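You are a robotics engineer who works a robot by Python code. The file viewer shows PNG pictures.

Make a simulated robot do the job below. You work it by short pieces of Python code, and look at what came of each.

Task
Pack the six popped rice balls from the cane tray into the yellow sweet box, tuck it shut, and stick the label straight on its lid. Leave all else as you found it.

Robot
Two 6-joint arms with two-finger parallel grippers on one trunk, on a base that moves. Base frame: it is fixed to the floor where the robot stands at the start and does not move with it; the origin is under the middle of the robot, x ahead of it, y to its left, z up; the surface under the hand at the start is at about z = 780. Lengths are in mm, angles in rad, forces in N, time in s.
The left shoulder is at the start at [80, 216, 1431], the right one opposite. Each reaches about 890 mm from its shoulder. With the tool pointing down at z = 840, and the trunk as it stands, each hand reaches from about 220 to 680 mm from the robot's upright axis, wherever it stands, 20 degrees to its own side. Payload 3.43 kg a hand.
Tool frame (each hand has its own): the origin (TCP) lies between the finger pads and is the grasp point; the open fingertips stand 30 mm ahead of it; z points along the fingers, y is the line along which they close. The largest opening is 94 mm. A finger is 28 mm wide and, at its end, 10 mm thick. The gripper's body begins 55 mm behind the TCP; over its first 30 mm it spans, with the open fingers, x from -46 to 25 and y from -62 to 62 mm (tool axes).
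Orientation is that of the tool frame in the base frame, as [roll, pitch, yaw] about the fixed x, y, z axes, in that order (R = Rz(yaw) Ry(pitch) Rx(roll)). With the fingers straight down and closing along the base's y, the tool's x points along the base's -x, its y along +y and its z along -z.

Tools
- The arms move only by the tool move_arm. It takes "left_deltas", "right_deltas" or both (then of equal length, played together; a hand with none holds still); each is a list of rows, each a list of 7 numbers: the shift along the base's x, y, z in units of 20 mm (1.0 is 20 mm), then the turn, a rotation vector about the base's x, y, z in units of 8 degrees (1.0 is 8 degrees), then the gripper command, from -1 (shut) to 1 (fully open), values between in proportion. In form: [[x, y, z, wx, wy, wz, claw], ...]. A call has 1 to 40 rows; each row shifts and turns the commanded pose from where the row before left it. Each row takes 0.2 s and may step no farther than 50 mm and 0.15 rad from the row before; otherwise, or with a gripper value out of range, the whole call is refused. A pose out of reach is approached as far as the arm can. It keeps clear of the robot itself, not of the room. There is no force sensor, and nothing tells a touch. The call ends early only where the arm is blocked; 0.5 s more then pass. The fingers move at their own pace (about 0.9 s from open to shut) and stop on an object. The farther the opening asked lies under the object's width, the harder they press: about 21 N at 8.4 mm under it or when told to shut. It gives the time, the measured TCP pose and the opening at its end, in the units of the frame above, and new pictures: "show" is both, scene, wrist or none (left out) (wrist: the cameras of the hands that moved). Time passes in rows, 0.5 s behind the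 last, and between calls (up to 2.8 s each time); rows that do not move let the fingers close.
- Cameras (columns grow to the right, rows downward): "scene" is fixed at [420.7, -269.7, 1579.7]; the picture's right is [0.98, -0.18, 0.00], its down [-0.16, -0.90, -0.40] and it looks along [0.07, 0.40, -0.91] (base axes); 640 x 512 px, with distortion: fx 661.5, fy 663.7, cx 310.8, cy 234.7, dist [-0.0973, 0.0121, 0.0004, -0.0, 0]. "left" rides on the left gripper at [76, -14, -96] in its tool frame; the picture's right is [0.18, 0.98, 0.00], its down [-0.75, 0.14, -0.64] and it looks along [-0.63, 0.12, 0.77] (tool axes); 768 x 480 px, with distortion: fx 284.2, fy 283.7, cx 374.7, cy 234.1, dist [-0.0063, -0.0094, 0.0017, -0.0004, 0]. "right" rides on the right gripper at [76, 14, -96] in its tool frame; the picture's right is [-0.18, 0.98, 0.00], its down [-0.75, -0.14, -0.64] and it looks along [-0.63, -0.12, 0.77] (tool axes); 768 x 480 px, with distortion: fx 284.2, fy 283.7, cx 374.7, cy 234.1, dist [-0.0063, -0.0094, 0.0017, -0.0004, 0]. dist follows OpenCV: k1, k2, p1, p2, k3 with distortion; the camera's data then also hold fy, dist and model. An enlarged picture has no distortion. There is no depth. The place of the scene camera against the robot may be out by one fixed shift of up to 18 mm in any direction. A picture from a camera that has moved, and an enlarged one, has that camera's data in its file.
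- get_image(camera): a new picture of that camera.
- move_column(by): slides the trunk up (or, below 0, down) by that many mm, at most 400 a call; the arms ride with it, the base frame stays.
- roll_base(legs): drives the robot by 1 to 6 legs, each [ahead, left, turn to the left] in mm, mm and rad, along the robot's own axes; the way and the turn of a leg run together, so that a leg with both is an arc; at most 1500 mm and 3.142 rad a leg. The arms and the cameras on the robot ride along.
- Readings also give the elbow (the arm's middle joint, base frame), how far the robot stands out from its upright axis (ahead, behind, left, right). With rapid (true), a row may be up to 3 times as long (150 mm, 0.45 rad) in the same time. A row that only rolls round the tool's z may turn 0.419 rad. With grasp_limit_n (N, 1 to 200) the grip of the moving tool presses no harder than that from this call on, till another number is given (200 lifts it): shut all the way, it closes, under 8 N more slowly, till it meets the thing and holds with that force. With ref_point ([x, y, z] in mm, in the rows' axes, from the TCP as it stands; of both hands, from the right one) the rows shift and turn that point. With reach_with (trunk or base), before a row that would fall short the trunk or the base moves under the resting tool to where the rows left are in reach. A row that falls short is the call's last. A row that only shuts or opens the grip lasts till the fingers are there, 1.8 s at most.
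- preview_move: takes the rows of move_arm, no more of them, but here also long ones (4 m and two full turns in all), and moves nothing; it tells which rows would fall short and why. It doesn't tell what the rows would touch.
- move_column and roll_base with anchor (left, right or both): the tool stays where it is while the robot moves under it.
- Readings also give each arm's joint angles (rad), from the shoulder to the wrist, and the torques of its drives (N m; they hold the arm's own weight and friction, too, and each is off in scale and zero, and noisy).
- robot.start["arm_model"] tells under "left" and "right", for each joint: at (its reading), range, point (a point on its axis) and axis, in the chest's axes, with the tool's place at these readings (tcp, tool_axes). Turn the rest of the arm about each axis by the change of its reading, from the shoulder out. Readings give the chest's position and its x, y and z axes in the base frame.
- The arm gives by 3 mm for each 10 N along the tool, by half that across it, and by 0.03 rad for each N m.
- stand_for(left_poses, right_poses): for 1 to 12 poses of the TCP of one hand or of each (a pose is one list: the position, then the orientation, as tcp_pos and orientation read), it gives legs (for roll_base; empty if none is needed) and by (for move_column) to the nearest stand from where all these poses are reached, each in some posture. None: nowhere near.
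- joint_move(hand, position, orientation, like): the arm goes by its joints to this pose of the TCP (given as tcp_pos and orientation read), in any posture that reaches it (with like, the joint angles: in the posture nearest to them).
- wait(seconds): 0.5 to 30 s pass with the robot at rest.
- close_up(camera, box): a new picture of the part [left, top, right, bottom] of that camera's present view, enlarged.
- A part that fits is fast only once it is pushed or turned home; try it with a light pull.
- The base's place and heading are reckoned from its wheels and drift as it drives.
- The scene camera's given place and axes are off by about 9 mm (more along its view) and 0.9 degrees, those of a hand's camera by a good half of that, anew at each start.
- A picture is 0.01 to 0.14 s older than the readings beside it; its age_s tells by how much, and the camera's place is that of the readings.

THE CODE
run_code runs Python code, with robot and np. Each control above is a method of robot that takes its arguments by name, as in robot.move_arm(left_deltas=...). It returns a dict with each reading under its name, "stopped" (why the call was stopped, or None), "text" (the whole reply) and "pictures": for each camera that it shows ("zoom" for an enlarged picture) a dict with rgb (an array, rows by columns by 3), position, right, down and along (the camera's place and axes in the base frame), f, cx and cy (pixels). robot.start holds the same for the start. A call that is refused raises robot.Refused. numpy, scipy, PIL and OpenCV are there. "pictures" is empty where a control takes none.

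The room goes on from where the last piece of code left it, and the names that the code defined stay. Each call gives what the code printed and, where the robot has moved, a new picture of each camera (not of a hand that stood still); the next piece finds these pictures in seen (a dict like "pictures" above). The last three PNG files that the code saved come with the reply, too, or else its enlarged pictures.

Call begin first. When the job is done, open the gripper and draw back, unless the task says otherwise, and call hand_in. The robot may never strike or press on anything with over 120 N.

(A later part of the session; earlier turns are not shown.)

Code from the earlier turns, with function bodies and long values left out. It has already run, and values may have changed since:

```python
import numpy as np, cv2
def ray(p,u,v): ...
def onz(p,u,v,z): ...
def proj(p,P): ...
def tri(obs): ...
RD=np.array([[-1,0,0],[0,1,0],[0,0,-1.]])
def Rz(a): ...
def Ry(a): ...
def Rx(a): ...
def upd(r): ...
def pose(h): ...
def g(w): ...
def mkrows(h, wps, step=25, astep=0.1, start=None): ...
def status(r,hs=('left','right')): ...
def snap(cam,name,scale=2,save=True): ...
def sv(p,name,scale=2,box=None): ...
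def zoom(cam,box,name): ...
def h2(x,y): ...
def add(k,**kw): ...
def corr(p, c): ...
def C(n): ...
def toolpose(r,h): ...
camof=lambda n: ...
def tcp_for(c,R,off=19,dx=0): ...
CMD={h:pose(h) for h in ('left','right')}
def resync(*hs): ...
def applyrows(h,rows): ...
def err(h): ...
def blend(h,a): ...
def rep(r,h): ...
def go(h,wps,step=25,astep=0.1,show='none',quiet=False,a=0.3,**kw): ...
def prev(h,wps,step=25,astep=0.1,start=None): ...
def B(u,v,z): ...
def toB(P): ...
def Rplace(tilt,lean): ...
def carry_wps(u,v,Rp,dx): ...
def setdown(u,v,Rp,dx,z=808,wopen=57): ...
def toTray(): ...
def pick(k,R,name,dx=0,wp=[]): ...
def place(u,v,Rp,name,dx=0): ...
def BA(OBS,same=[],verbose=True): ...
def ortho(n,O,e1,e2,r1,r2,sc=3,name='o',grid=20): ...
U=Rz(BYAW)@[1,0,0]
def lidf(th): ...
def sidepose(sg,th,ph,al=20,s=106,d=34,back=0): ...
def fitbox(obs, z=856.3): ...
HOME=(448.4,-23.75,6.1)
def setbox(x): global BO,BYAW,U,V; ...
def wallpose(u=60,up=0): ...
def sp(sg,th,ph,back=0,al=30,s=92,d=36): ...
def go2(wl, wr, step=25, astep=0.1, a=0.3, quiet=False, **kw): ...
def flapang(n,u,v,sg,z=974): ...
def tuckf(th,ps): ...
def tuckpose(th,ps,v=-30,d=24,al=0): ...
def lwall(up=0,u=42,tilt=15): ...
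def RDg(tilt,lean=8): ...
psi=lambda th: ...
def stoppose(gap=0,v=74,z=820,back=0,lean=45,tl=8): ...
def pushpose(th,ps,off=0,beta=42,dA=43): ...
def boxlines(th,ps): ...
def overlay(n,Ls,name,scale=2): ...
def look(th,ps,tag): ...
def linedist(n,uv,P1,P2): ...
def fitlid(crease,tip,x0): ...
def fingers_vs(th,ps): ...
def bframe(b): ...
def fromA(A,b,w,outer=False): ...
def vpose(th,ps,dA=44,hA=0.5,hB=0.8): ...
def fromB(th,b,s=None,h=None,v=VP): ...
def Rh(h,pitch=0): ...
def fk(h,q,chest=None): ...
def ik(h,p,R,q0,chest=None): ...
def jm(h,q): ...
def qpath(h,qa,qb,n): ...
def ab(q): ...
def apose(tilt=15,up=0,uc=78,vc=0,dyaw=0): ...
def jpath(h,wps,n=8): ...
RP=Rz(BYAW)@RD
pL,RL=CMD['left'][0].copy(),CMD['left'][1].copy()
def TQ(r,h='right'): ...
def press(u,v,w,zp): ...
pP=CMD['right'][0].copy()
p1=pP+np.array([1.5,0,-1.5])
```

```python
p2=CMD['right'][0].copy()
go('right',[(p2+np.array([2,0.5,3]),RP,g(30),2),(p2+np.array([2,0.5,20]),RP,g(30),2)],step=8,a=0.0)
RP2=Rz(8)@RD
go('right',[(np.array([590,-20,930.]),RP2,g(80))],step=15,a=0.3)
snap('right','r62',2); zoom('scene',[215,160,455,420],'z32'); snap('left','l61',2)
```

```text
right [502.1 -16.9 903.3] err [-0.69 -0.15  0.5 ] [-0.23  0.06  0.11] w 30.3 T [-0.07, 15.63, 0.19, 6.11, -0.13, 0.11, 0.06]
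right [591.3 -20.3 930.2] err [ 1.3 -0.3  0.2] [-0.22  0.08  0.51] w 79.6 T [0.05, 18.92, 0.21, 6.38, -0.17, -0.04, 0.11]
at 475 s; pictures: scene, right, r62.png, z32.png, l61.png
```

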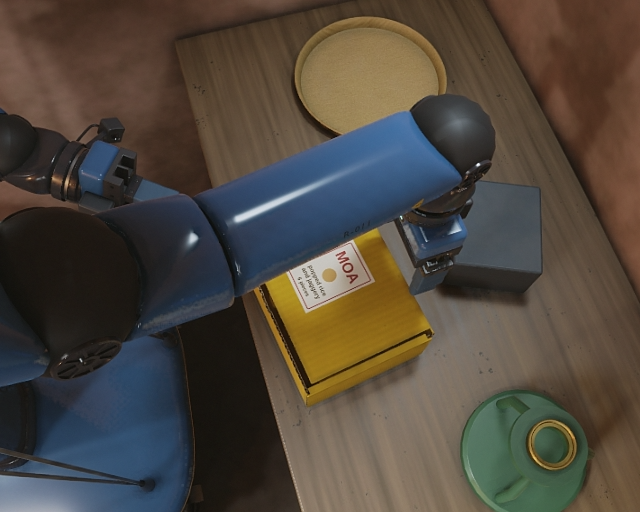

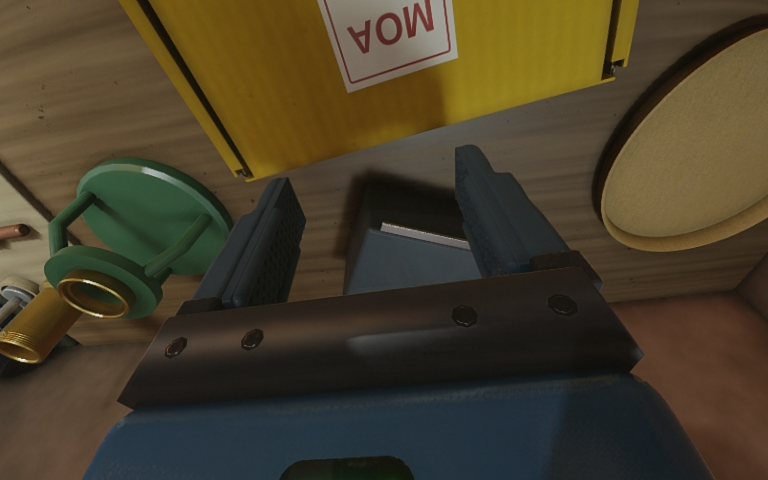

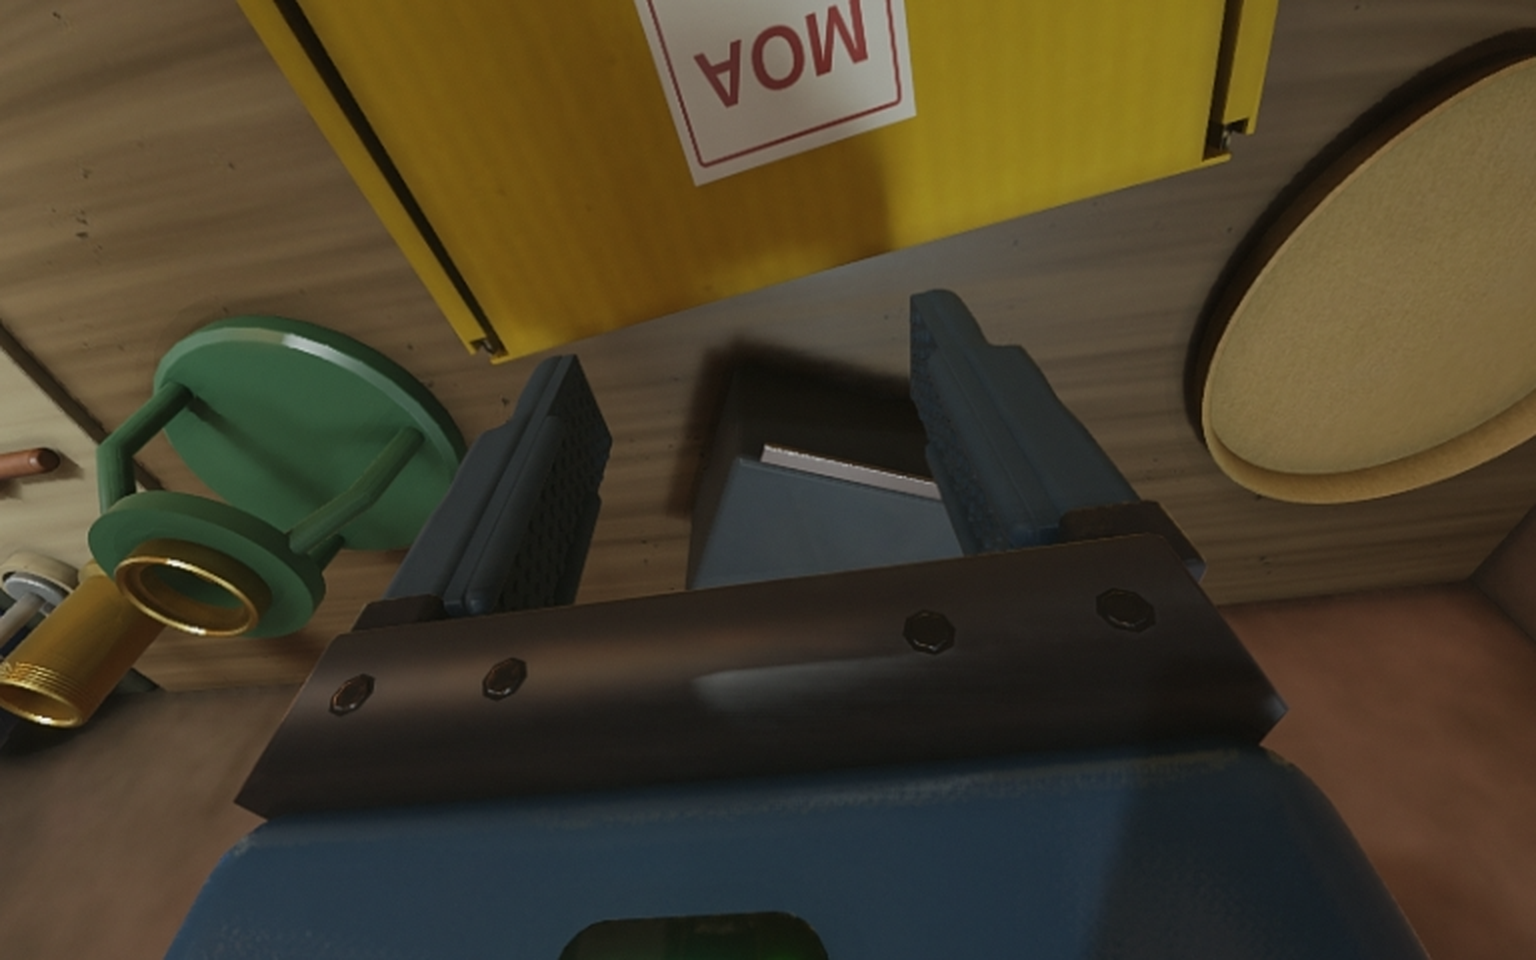

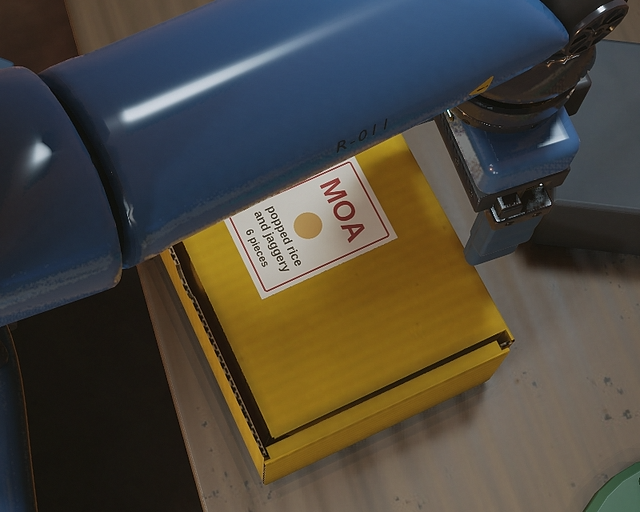

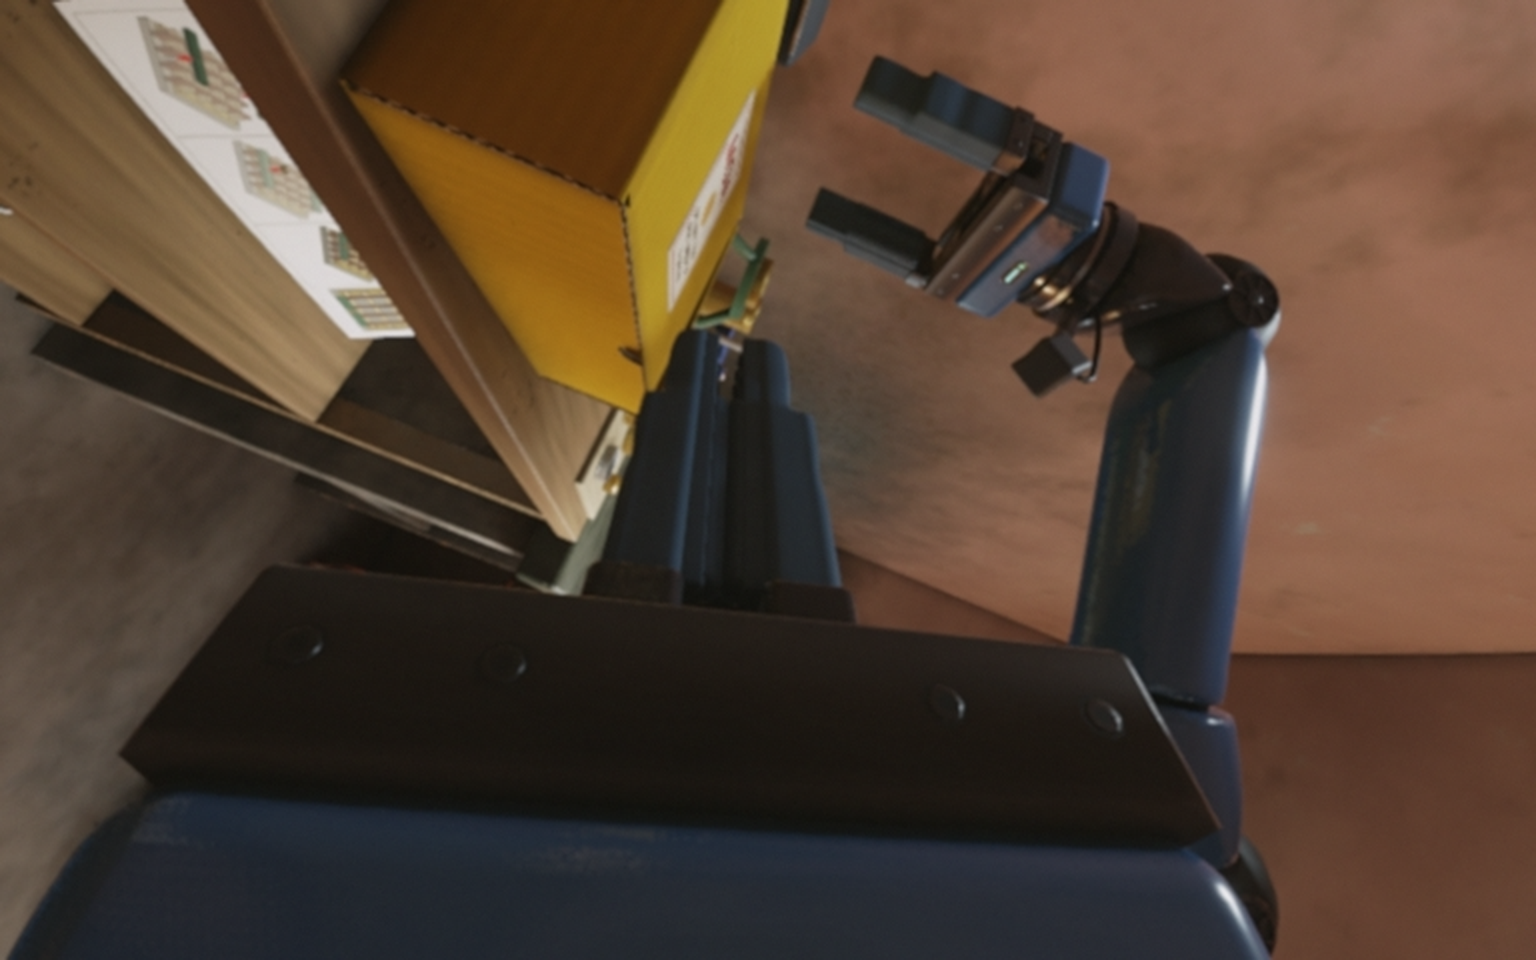

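```python
def H(u,v,z): return np.array([HOME[0],HOME[1],0.])+Rz(HOME[2])@np.array([u,v,z],float)
RH=Rz(HOME[2])@RD
offL=30*RL[:,2]+13*RL[:,0]+9*RL[:,1]
preL=B(-16,25,838)-offL; endL=H(0,25,838)-offL
print(preL,endL,H(170,5,872))
prev('left',[(preL+np.array([-15,20,20]),RL,-1),(preL,RL,-1),(endL,RL,-1)])
try: jpath('left',[(preL+np.array([-15,20,20]),RL,-1),(preL,RL,-1),(endL,RL,-1)])
except Exception as e: print(e)
prev('right',[(H(170,5,930),RH,g(80)),(H(170,5,872),RH,g(80))])
```

```text
[373.25 -13.91 837.45] [411.86   2.35 837.45] [616.91  -0.71 872.  ]
every row is in reach
[-0.64, -0.44, 0.0, 1.35, 0.35, 0.48, -1.67] 
[-0.74, -0.38, 0.0, 1.27, 0.52, 0.54, -1.8] 
[-0.81, -0.32, 0.0, 1.18, 0.62, 0.59, -1.87] 
[-0.88, -0.25, 0.0, 1.07, 0.69, 0.65, -1.89] 
--
[-0.88, -0.22, 0.0, 1.03, 0.67, 0.66, -1.88] 
[-0.88, -0.19, 0.0, 0.98, 0.66, 0.68, -1.86] 
[-0.88, -0.16, 0.0, 0.93, 0.65, 0.7, -1.84] 
[-0.88, -0.13, 0.0, 0.87, 0.64, 0.72, -1.82] 
--
[-0.83, -0.12, 0.0, 0.86, 0.56, 0.7, -1.77] 
[-0.77, -0.11, 0.0, 0.85, 0.48, 0.68, -1.72] 
[-0.72, -0.1, 0.0, 0.84, 0.4, 0.66, -1.67] 
[-0.67, -0.08, 0.0, 0.82, 0.33, 0.65, -1.62] 
--
right hand would fall short: row 3, 4, 5 (row 3: the arm is stretched; short by 19.0 mm and 0.0 rad; the last pose is in reach with the trunk moved by -200.0 mm; with reach_with the robot looks for a place from which the rows are in reach)
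at 475 s; pictures: scene
```

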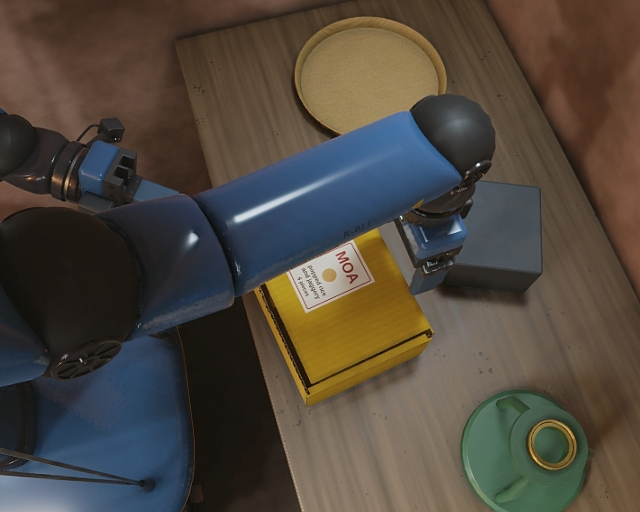

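```python
RH=Rz(HOME[2])@Ry(-15)@RD
w=[(H(163.5,5,925),RH,g(80)),(H(163.5,5,876),RH,g(80))]
prev('right',w)
go('right',w,step=12,a=0.3)
go('left',[(preL+np.array([-15,20,20]),RL,-1),(preL,RL,-1)],step=15,a=0.3)
snap('right','r63',2); snap('left','l62',2)
```

```text
every row is in reach
right [611.    0.1 876.1] err [0.56 1.5  0.1 ] [-0.13 -0.14 -0.09] w 79.6 T [-0.22, 19.64, 0.17, 5.99, -0.23, 0.44, 0.15]
left [371.7 -16.  837.5] err [-1.55 -2.09  0.05] [ 0.09  0.13 -0.06] w 0.0 T [-0.28, 3.82, -0.5, 5.32, -0.38, 1.17, -0.09]
at 479 s; pictures: scene, right, left, r63.png, l62.png
```

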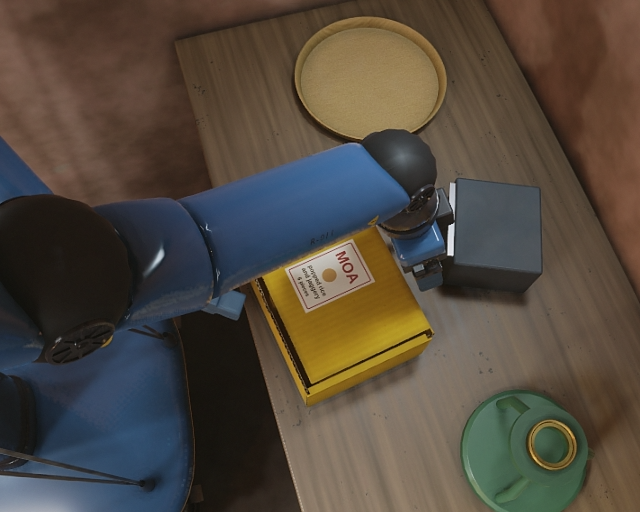

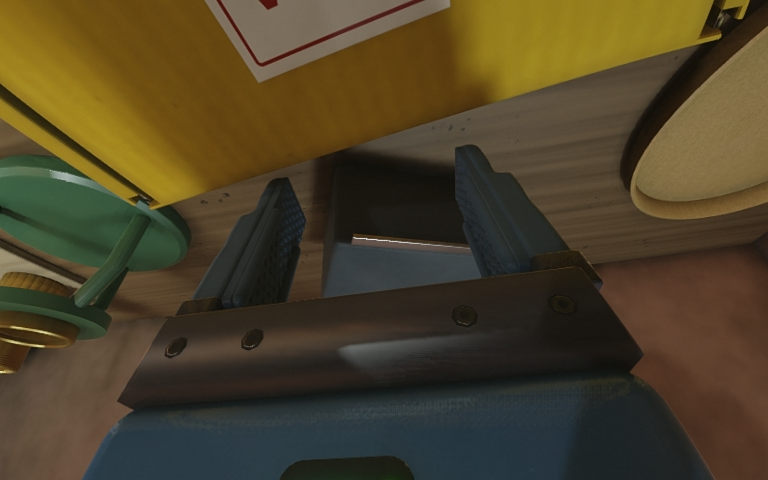

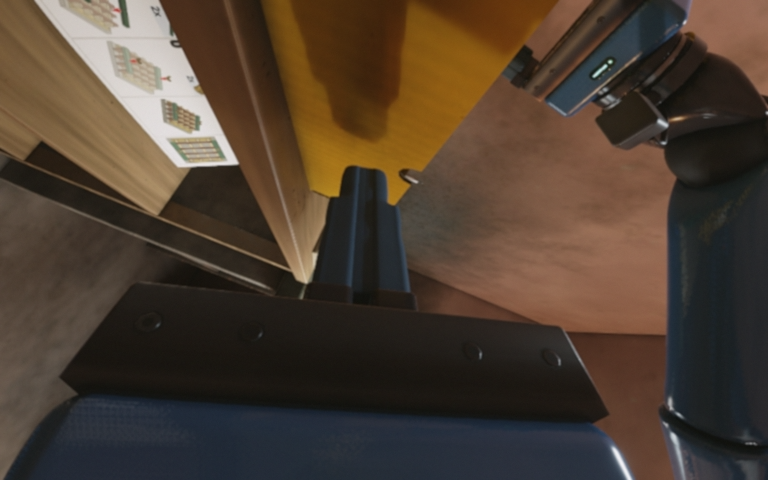

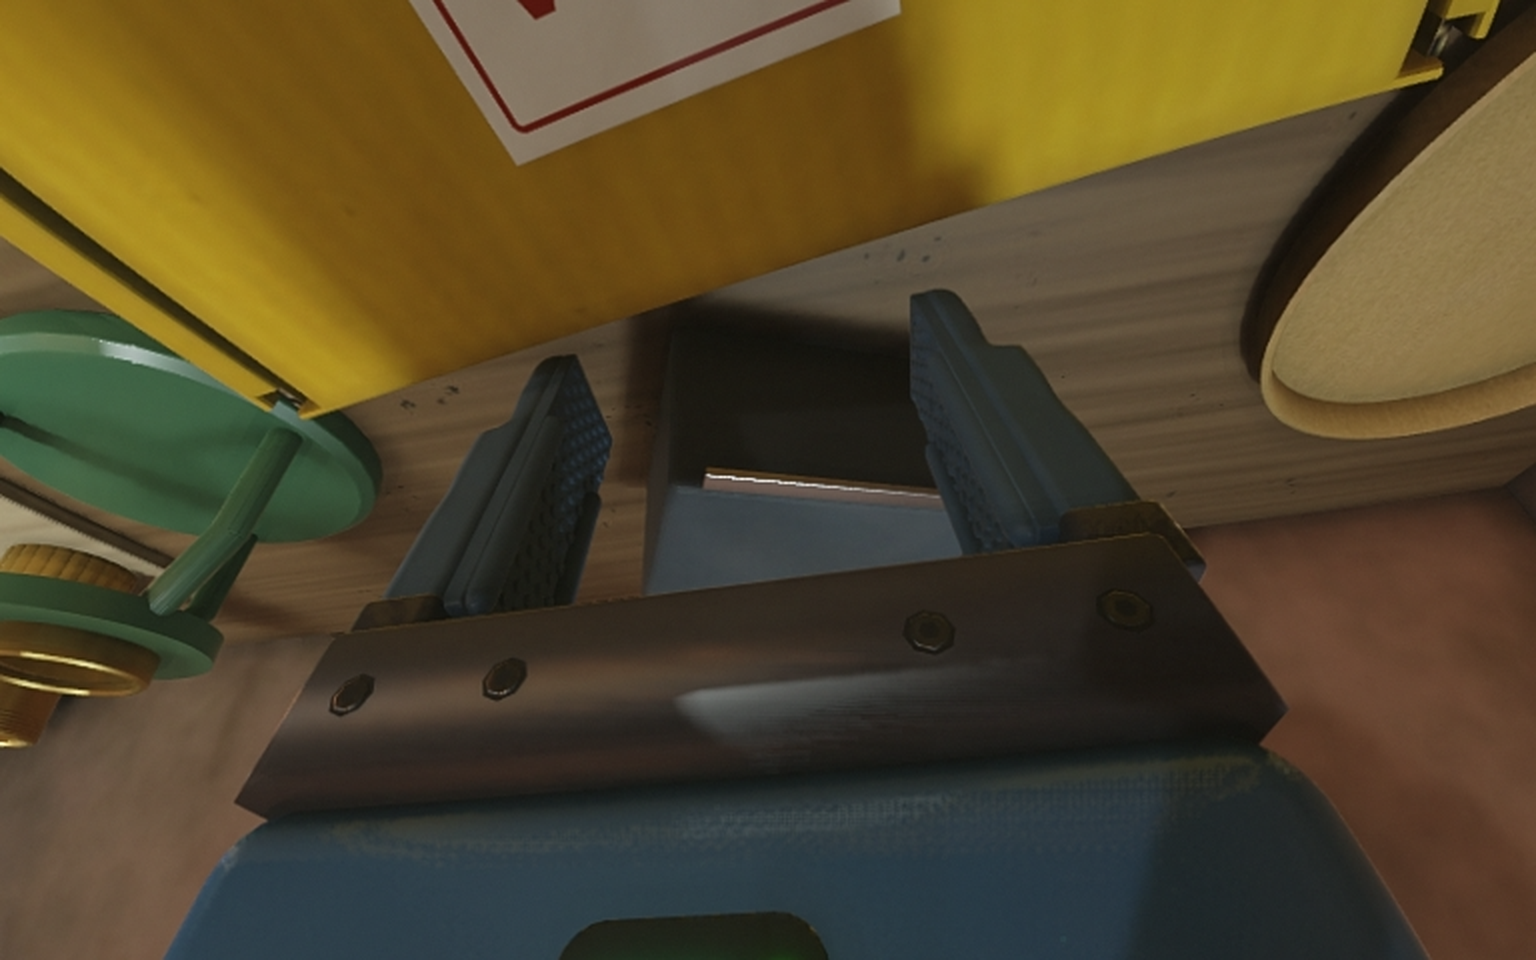

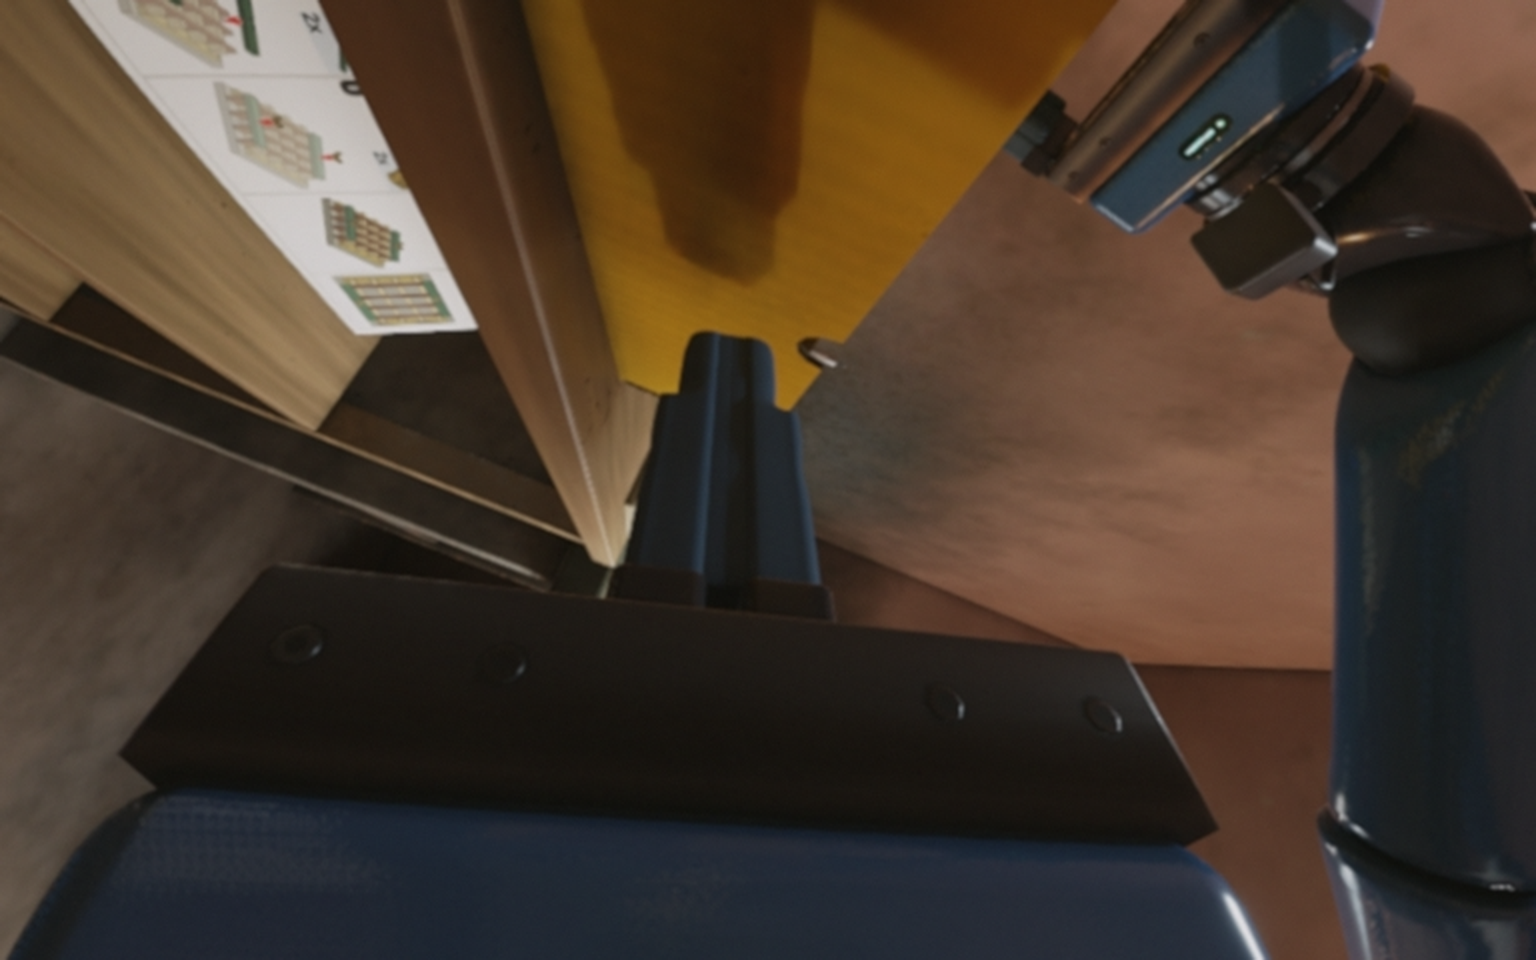

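```python
UH=Rz(HOME[2])@np.array([1.,0,0])
go('left',[(B(-3,25,838)-offL,RL,-1,4),(endL-5*UH,RL,-1,16)],step=15,a=0.0)
snap('right','r64',2); zoom('scene',[215,160,455,420],'z33'); snap('left','l63',2)
print(pose('right')[0])
```

```text
left [403.8   1.1 836.7] err [-3.09 -0.72 -0.75] [ 0.19  0.08 -0.06] w 0.0 T [0.94, 7.32, -0.55, 6.12, -0.04, 1.3, 0.03]
[612.6  -1.4 876.6]
at 483 s; pictures: scene, left, r64.png, z33.png, l63.png
```

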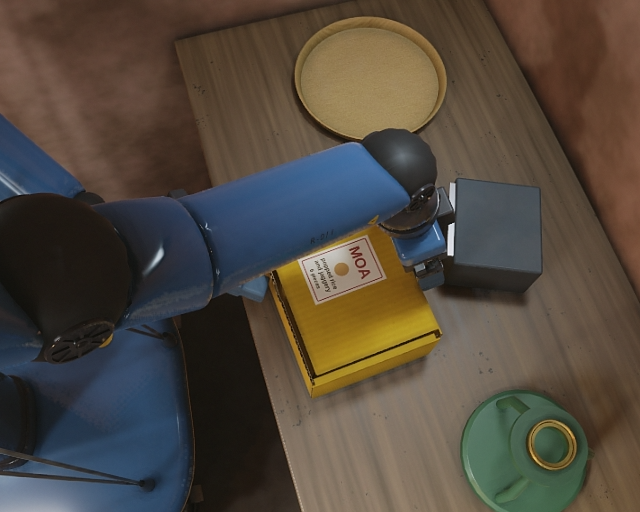

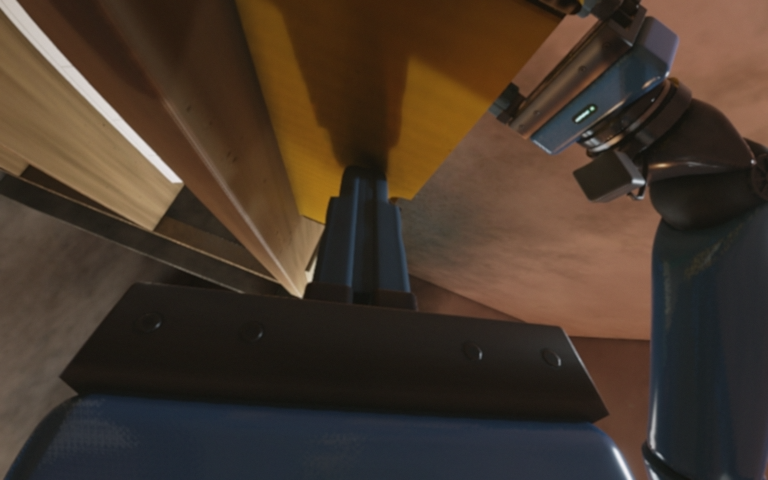

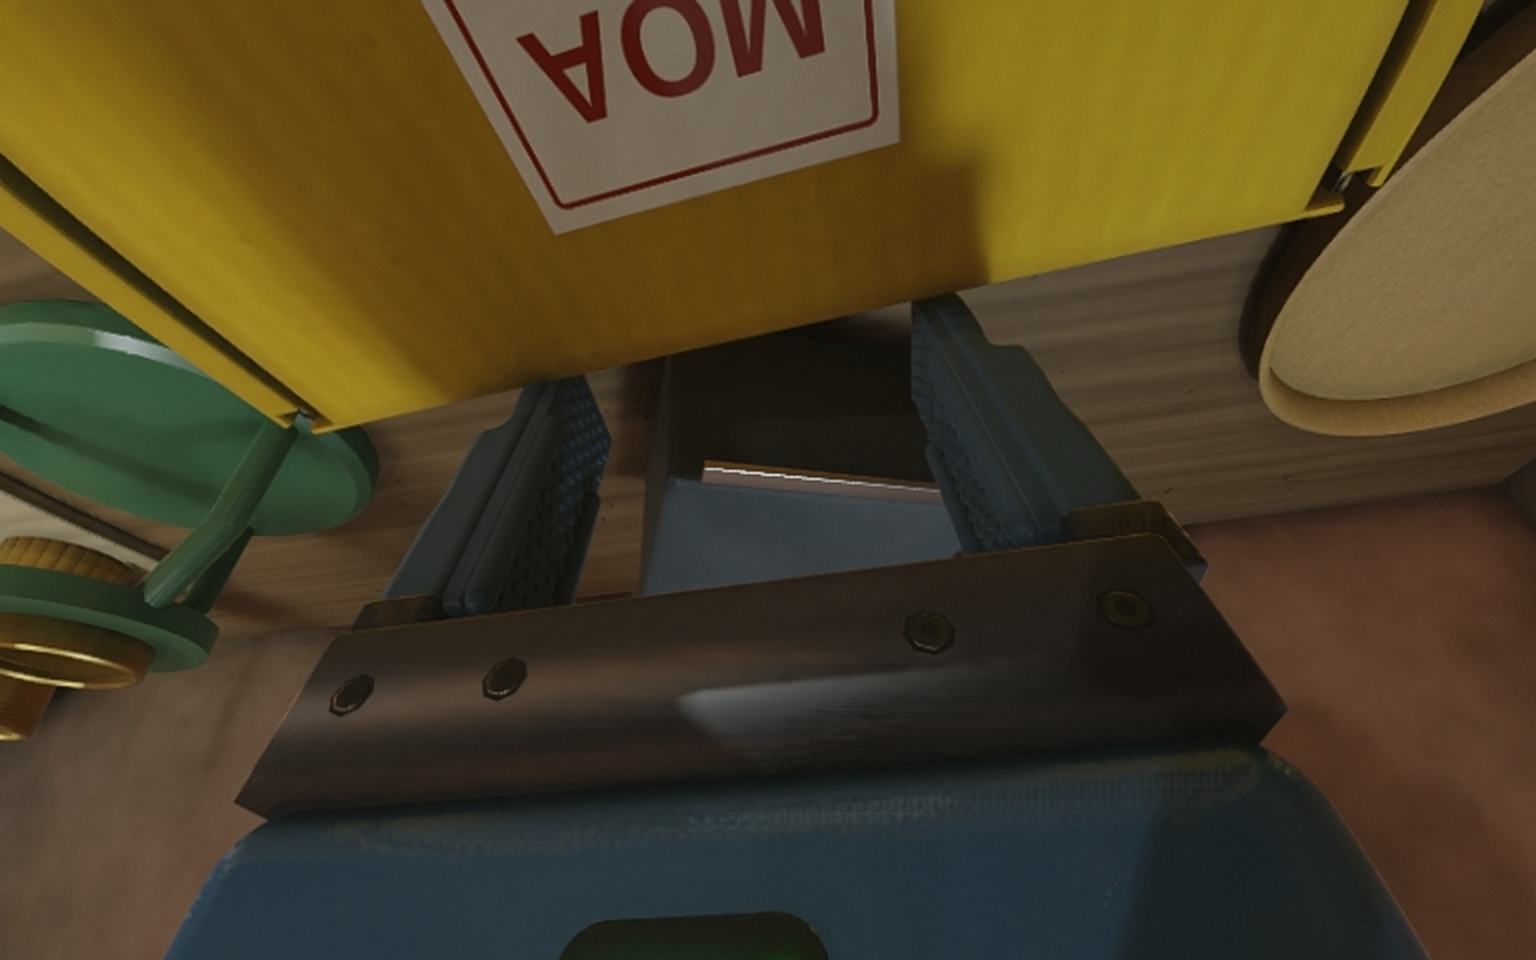

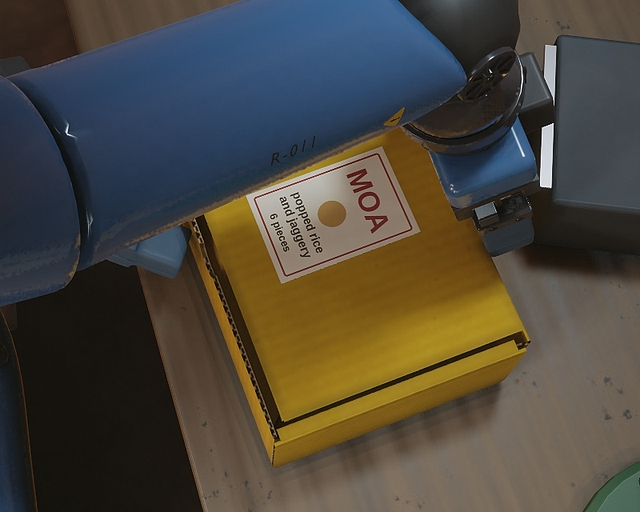

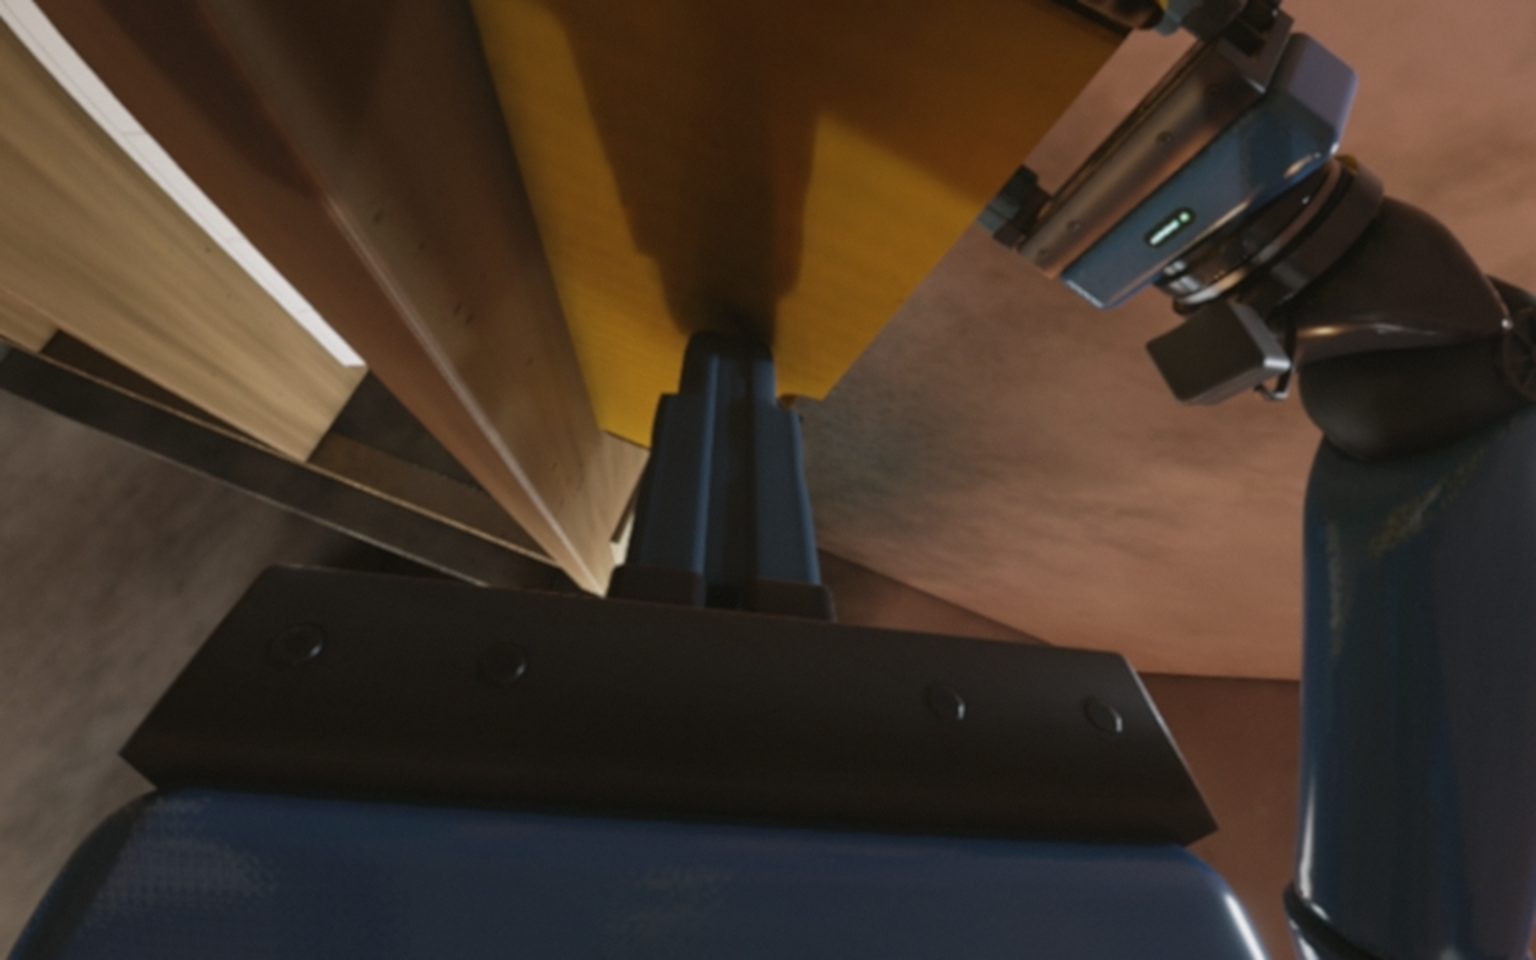

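```python
go('left',[(endL+3*UH,RL,-1,8)],step=15,a=0.0)
snap('right','r65',2); zoom('scene',[215,160,455,420],'z34')
print(pose('right')[0])
```

```text
left [411.7   3.9 836.7] err [-3.14  1.23 -0.75] [ 0.22  0.   -0.11] w 0.0 T [1.25, 8.84, -0.52, 5.56, 0.07, 1.17, 0.08]
[612.   -1.  876.9]
at 485 s; pictures: scene, left, r65.png, z34.png
```

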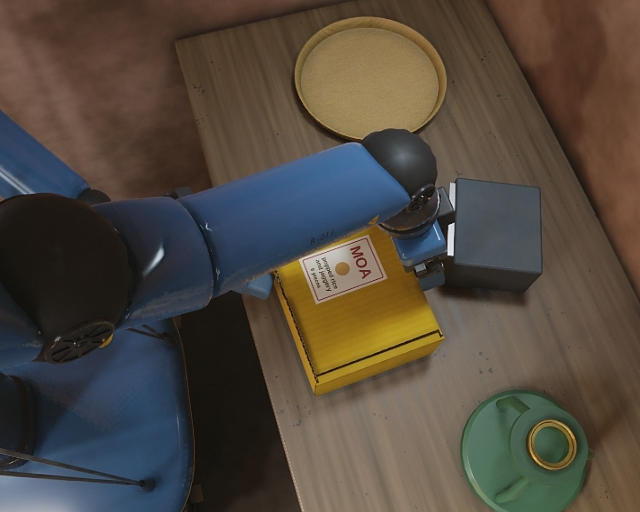

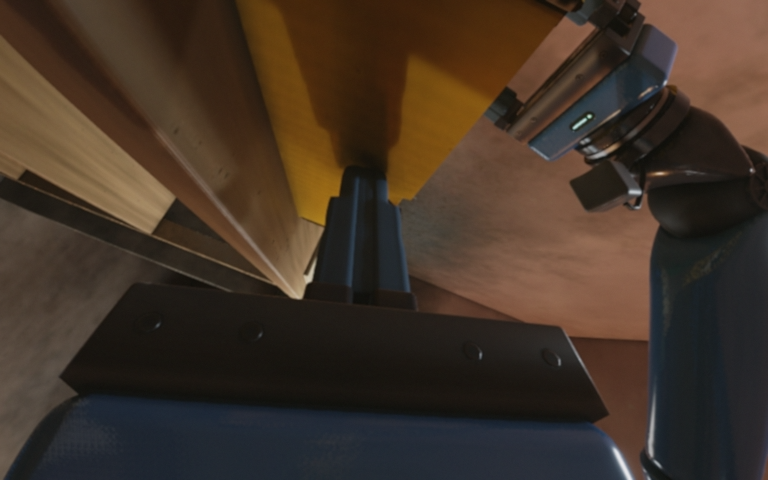

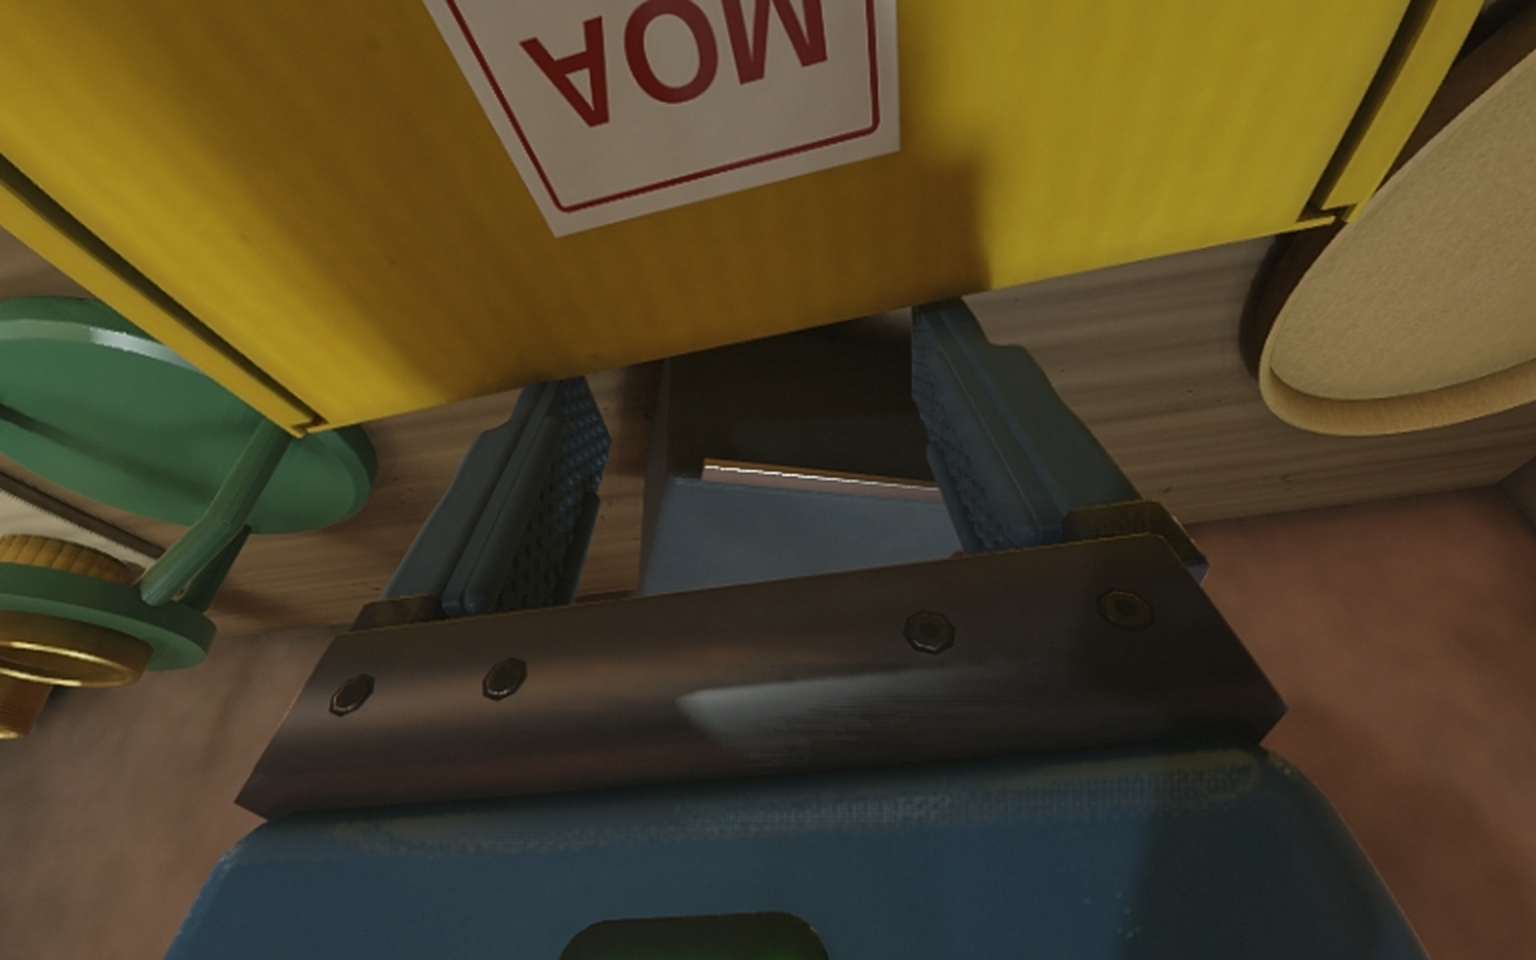

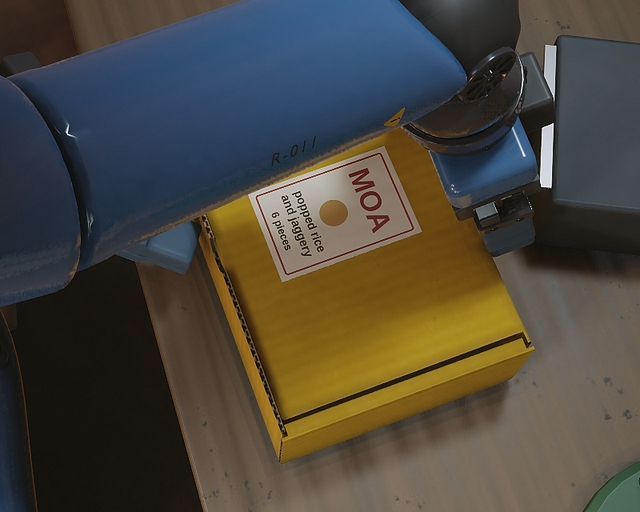

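```python
go('left',[(endL-8*UH,RL,-1,6),(endL-35*UH+np.array([0,15,5]),RL,-1,4)],step=15,a=0.0)
go('right',[(H(170,5,878),RH,g(80),2),(H(168,5,935),RH,g(80),4)],step=15,a=0.0)
RT=Rz(7)@Ry(-10)@RD
go('right',[(H(60,0,945),RT,g(94))],step=20,a=0.3)
snap('right','r66',2)
```

```text
left [376.8  13.7 841.3] err [-0.26  0.07 -1.15] [ 0.11  0.18 -0.07] w 0.0 T [0.03, 3.65, -0.48, 5.24, -0.46, 1.25, -0.02]
right [615.7  -1.6 934.3] err [ 0.78 -0.67 -0.7 ] [-0.08 -0.08  0.04] w 79.7 T [-0.06, 18.46, 0.29, 6.92, -0.19, 0.34, 0.08]
right [507.3 -18.  946.2] err [-0.76 -0.63  1.2 ] [-0.25 -0.12  0.15] w 93.5 T [0.02, 13.77, -0.01, 6.72, -0.15, 0.22, 0.06]
at 491 s; pictures: scene, right, left, r66.png
```

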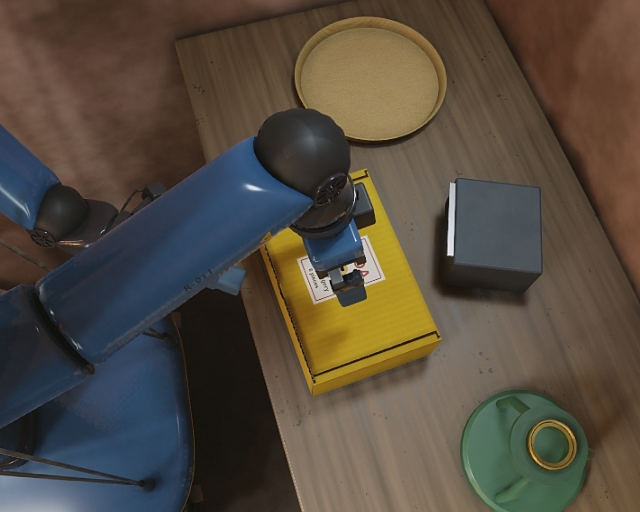

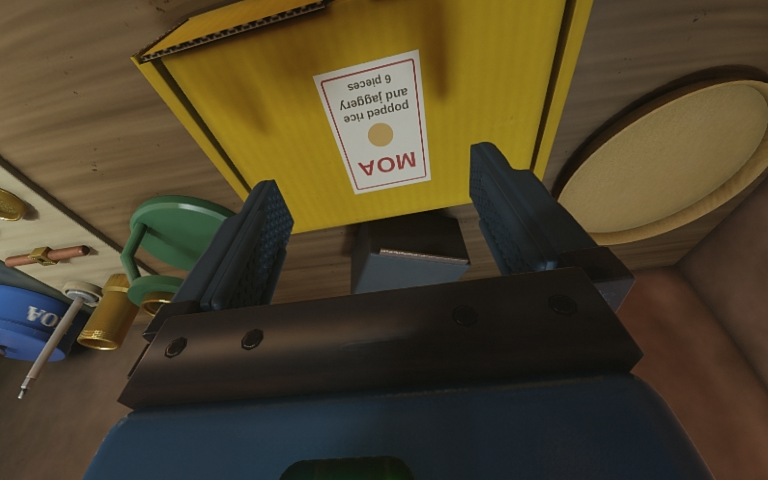

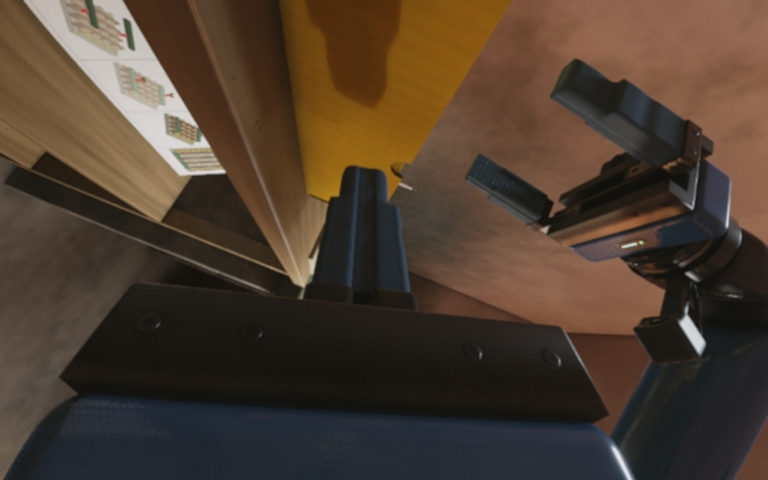

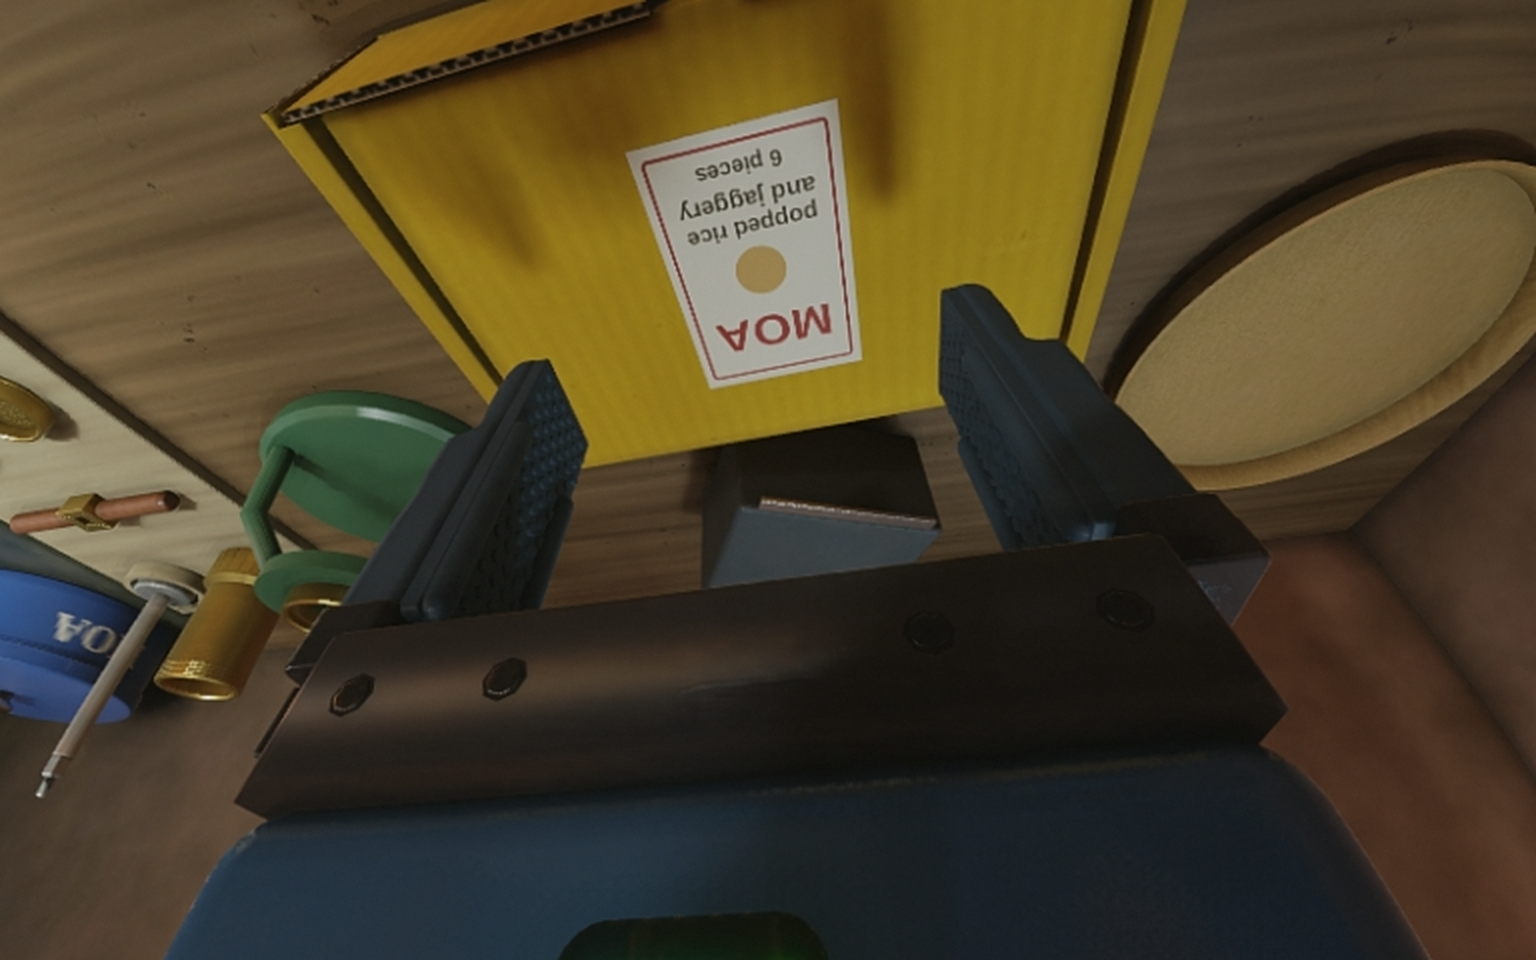

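```python
wl=[(np.array([335.,70,860]),RL,-1),(np.array([330.,110,930]),RL,1)]
prev('left',wl); jpath('left',wl)
go('left',wl,step=15,a=0.3)
RT0=Rz(8)@RD
go('right',[(H(55,0,935),RT0,g(94))],step=20,a=0.3)
snap('right','r67',2)
go('right',[(H(55,-100,1010),Rz(15)@Ry(-15)@RD,1),(np.array([440,-290,1175.]),Rz(30)@Ry(-40)@RD,1)],step=25,a=0.3)
zoom('scene',[225,155,465,410],'z35'); snap('left','l64',2)
```

```text
every row is in reach
[-0.73, -0.25, 0.0, 1.02, 0.44, 0.63, -1.7] 
[-0.7, -0.3, 0.0, 1.08, 0.4, 0.62, -1.68] 
[-0.67, -0.35, 0.0, 1.13, 0.34, 0.61, -1.64] 
[-0.62, -0.39, 0.0, 1.18, 0.25, 0.6, -1.58] 
--
[-0.53, -0.45, 0.0, 1.29, 0.11, 0.54, -1.48] 
[-0.43, -0.5, 0.0, 1.39, -0.08, 0.49, -1.33] 
[-0.32, -0.55, 0.0, 1.48, -0.34, 0.46, -1.12] 
[-0.19, -0.59, 0.0, 1.57, -0.64, 0.47, -0.86] 
--
left [328.5 109.9 928.2] err [-1.5 -0.1 -1.8] [ 0.19  0.33 -0.16] w 94.2 T [-0.29, -1.95, -0.47, 6.22, 0.19, 1.26, -0.08]
right [503.8 -17.  935.1] err [0.71 0.91 0.1 ] [-0.   -0.23 -0.12] w 93.5 T [-0.47, 14.6, 0.13, 6.96, -0.13, -0.04, 0.17]
right [ 439.  -291.9 1174.5] err [-1.  -1.9 -0.5] [0.01 0.21 0.04] w 93.5 T [-0.03, 8.29, 0.18, 5.41, 0.47, 0.71, 0.09]
at 498 s; pictures: scene, right, left, r67.png, z35.png, l64.png
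```

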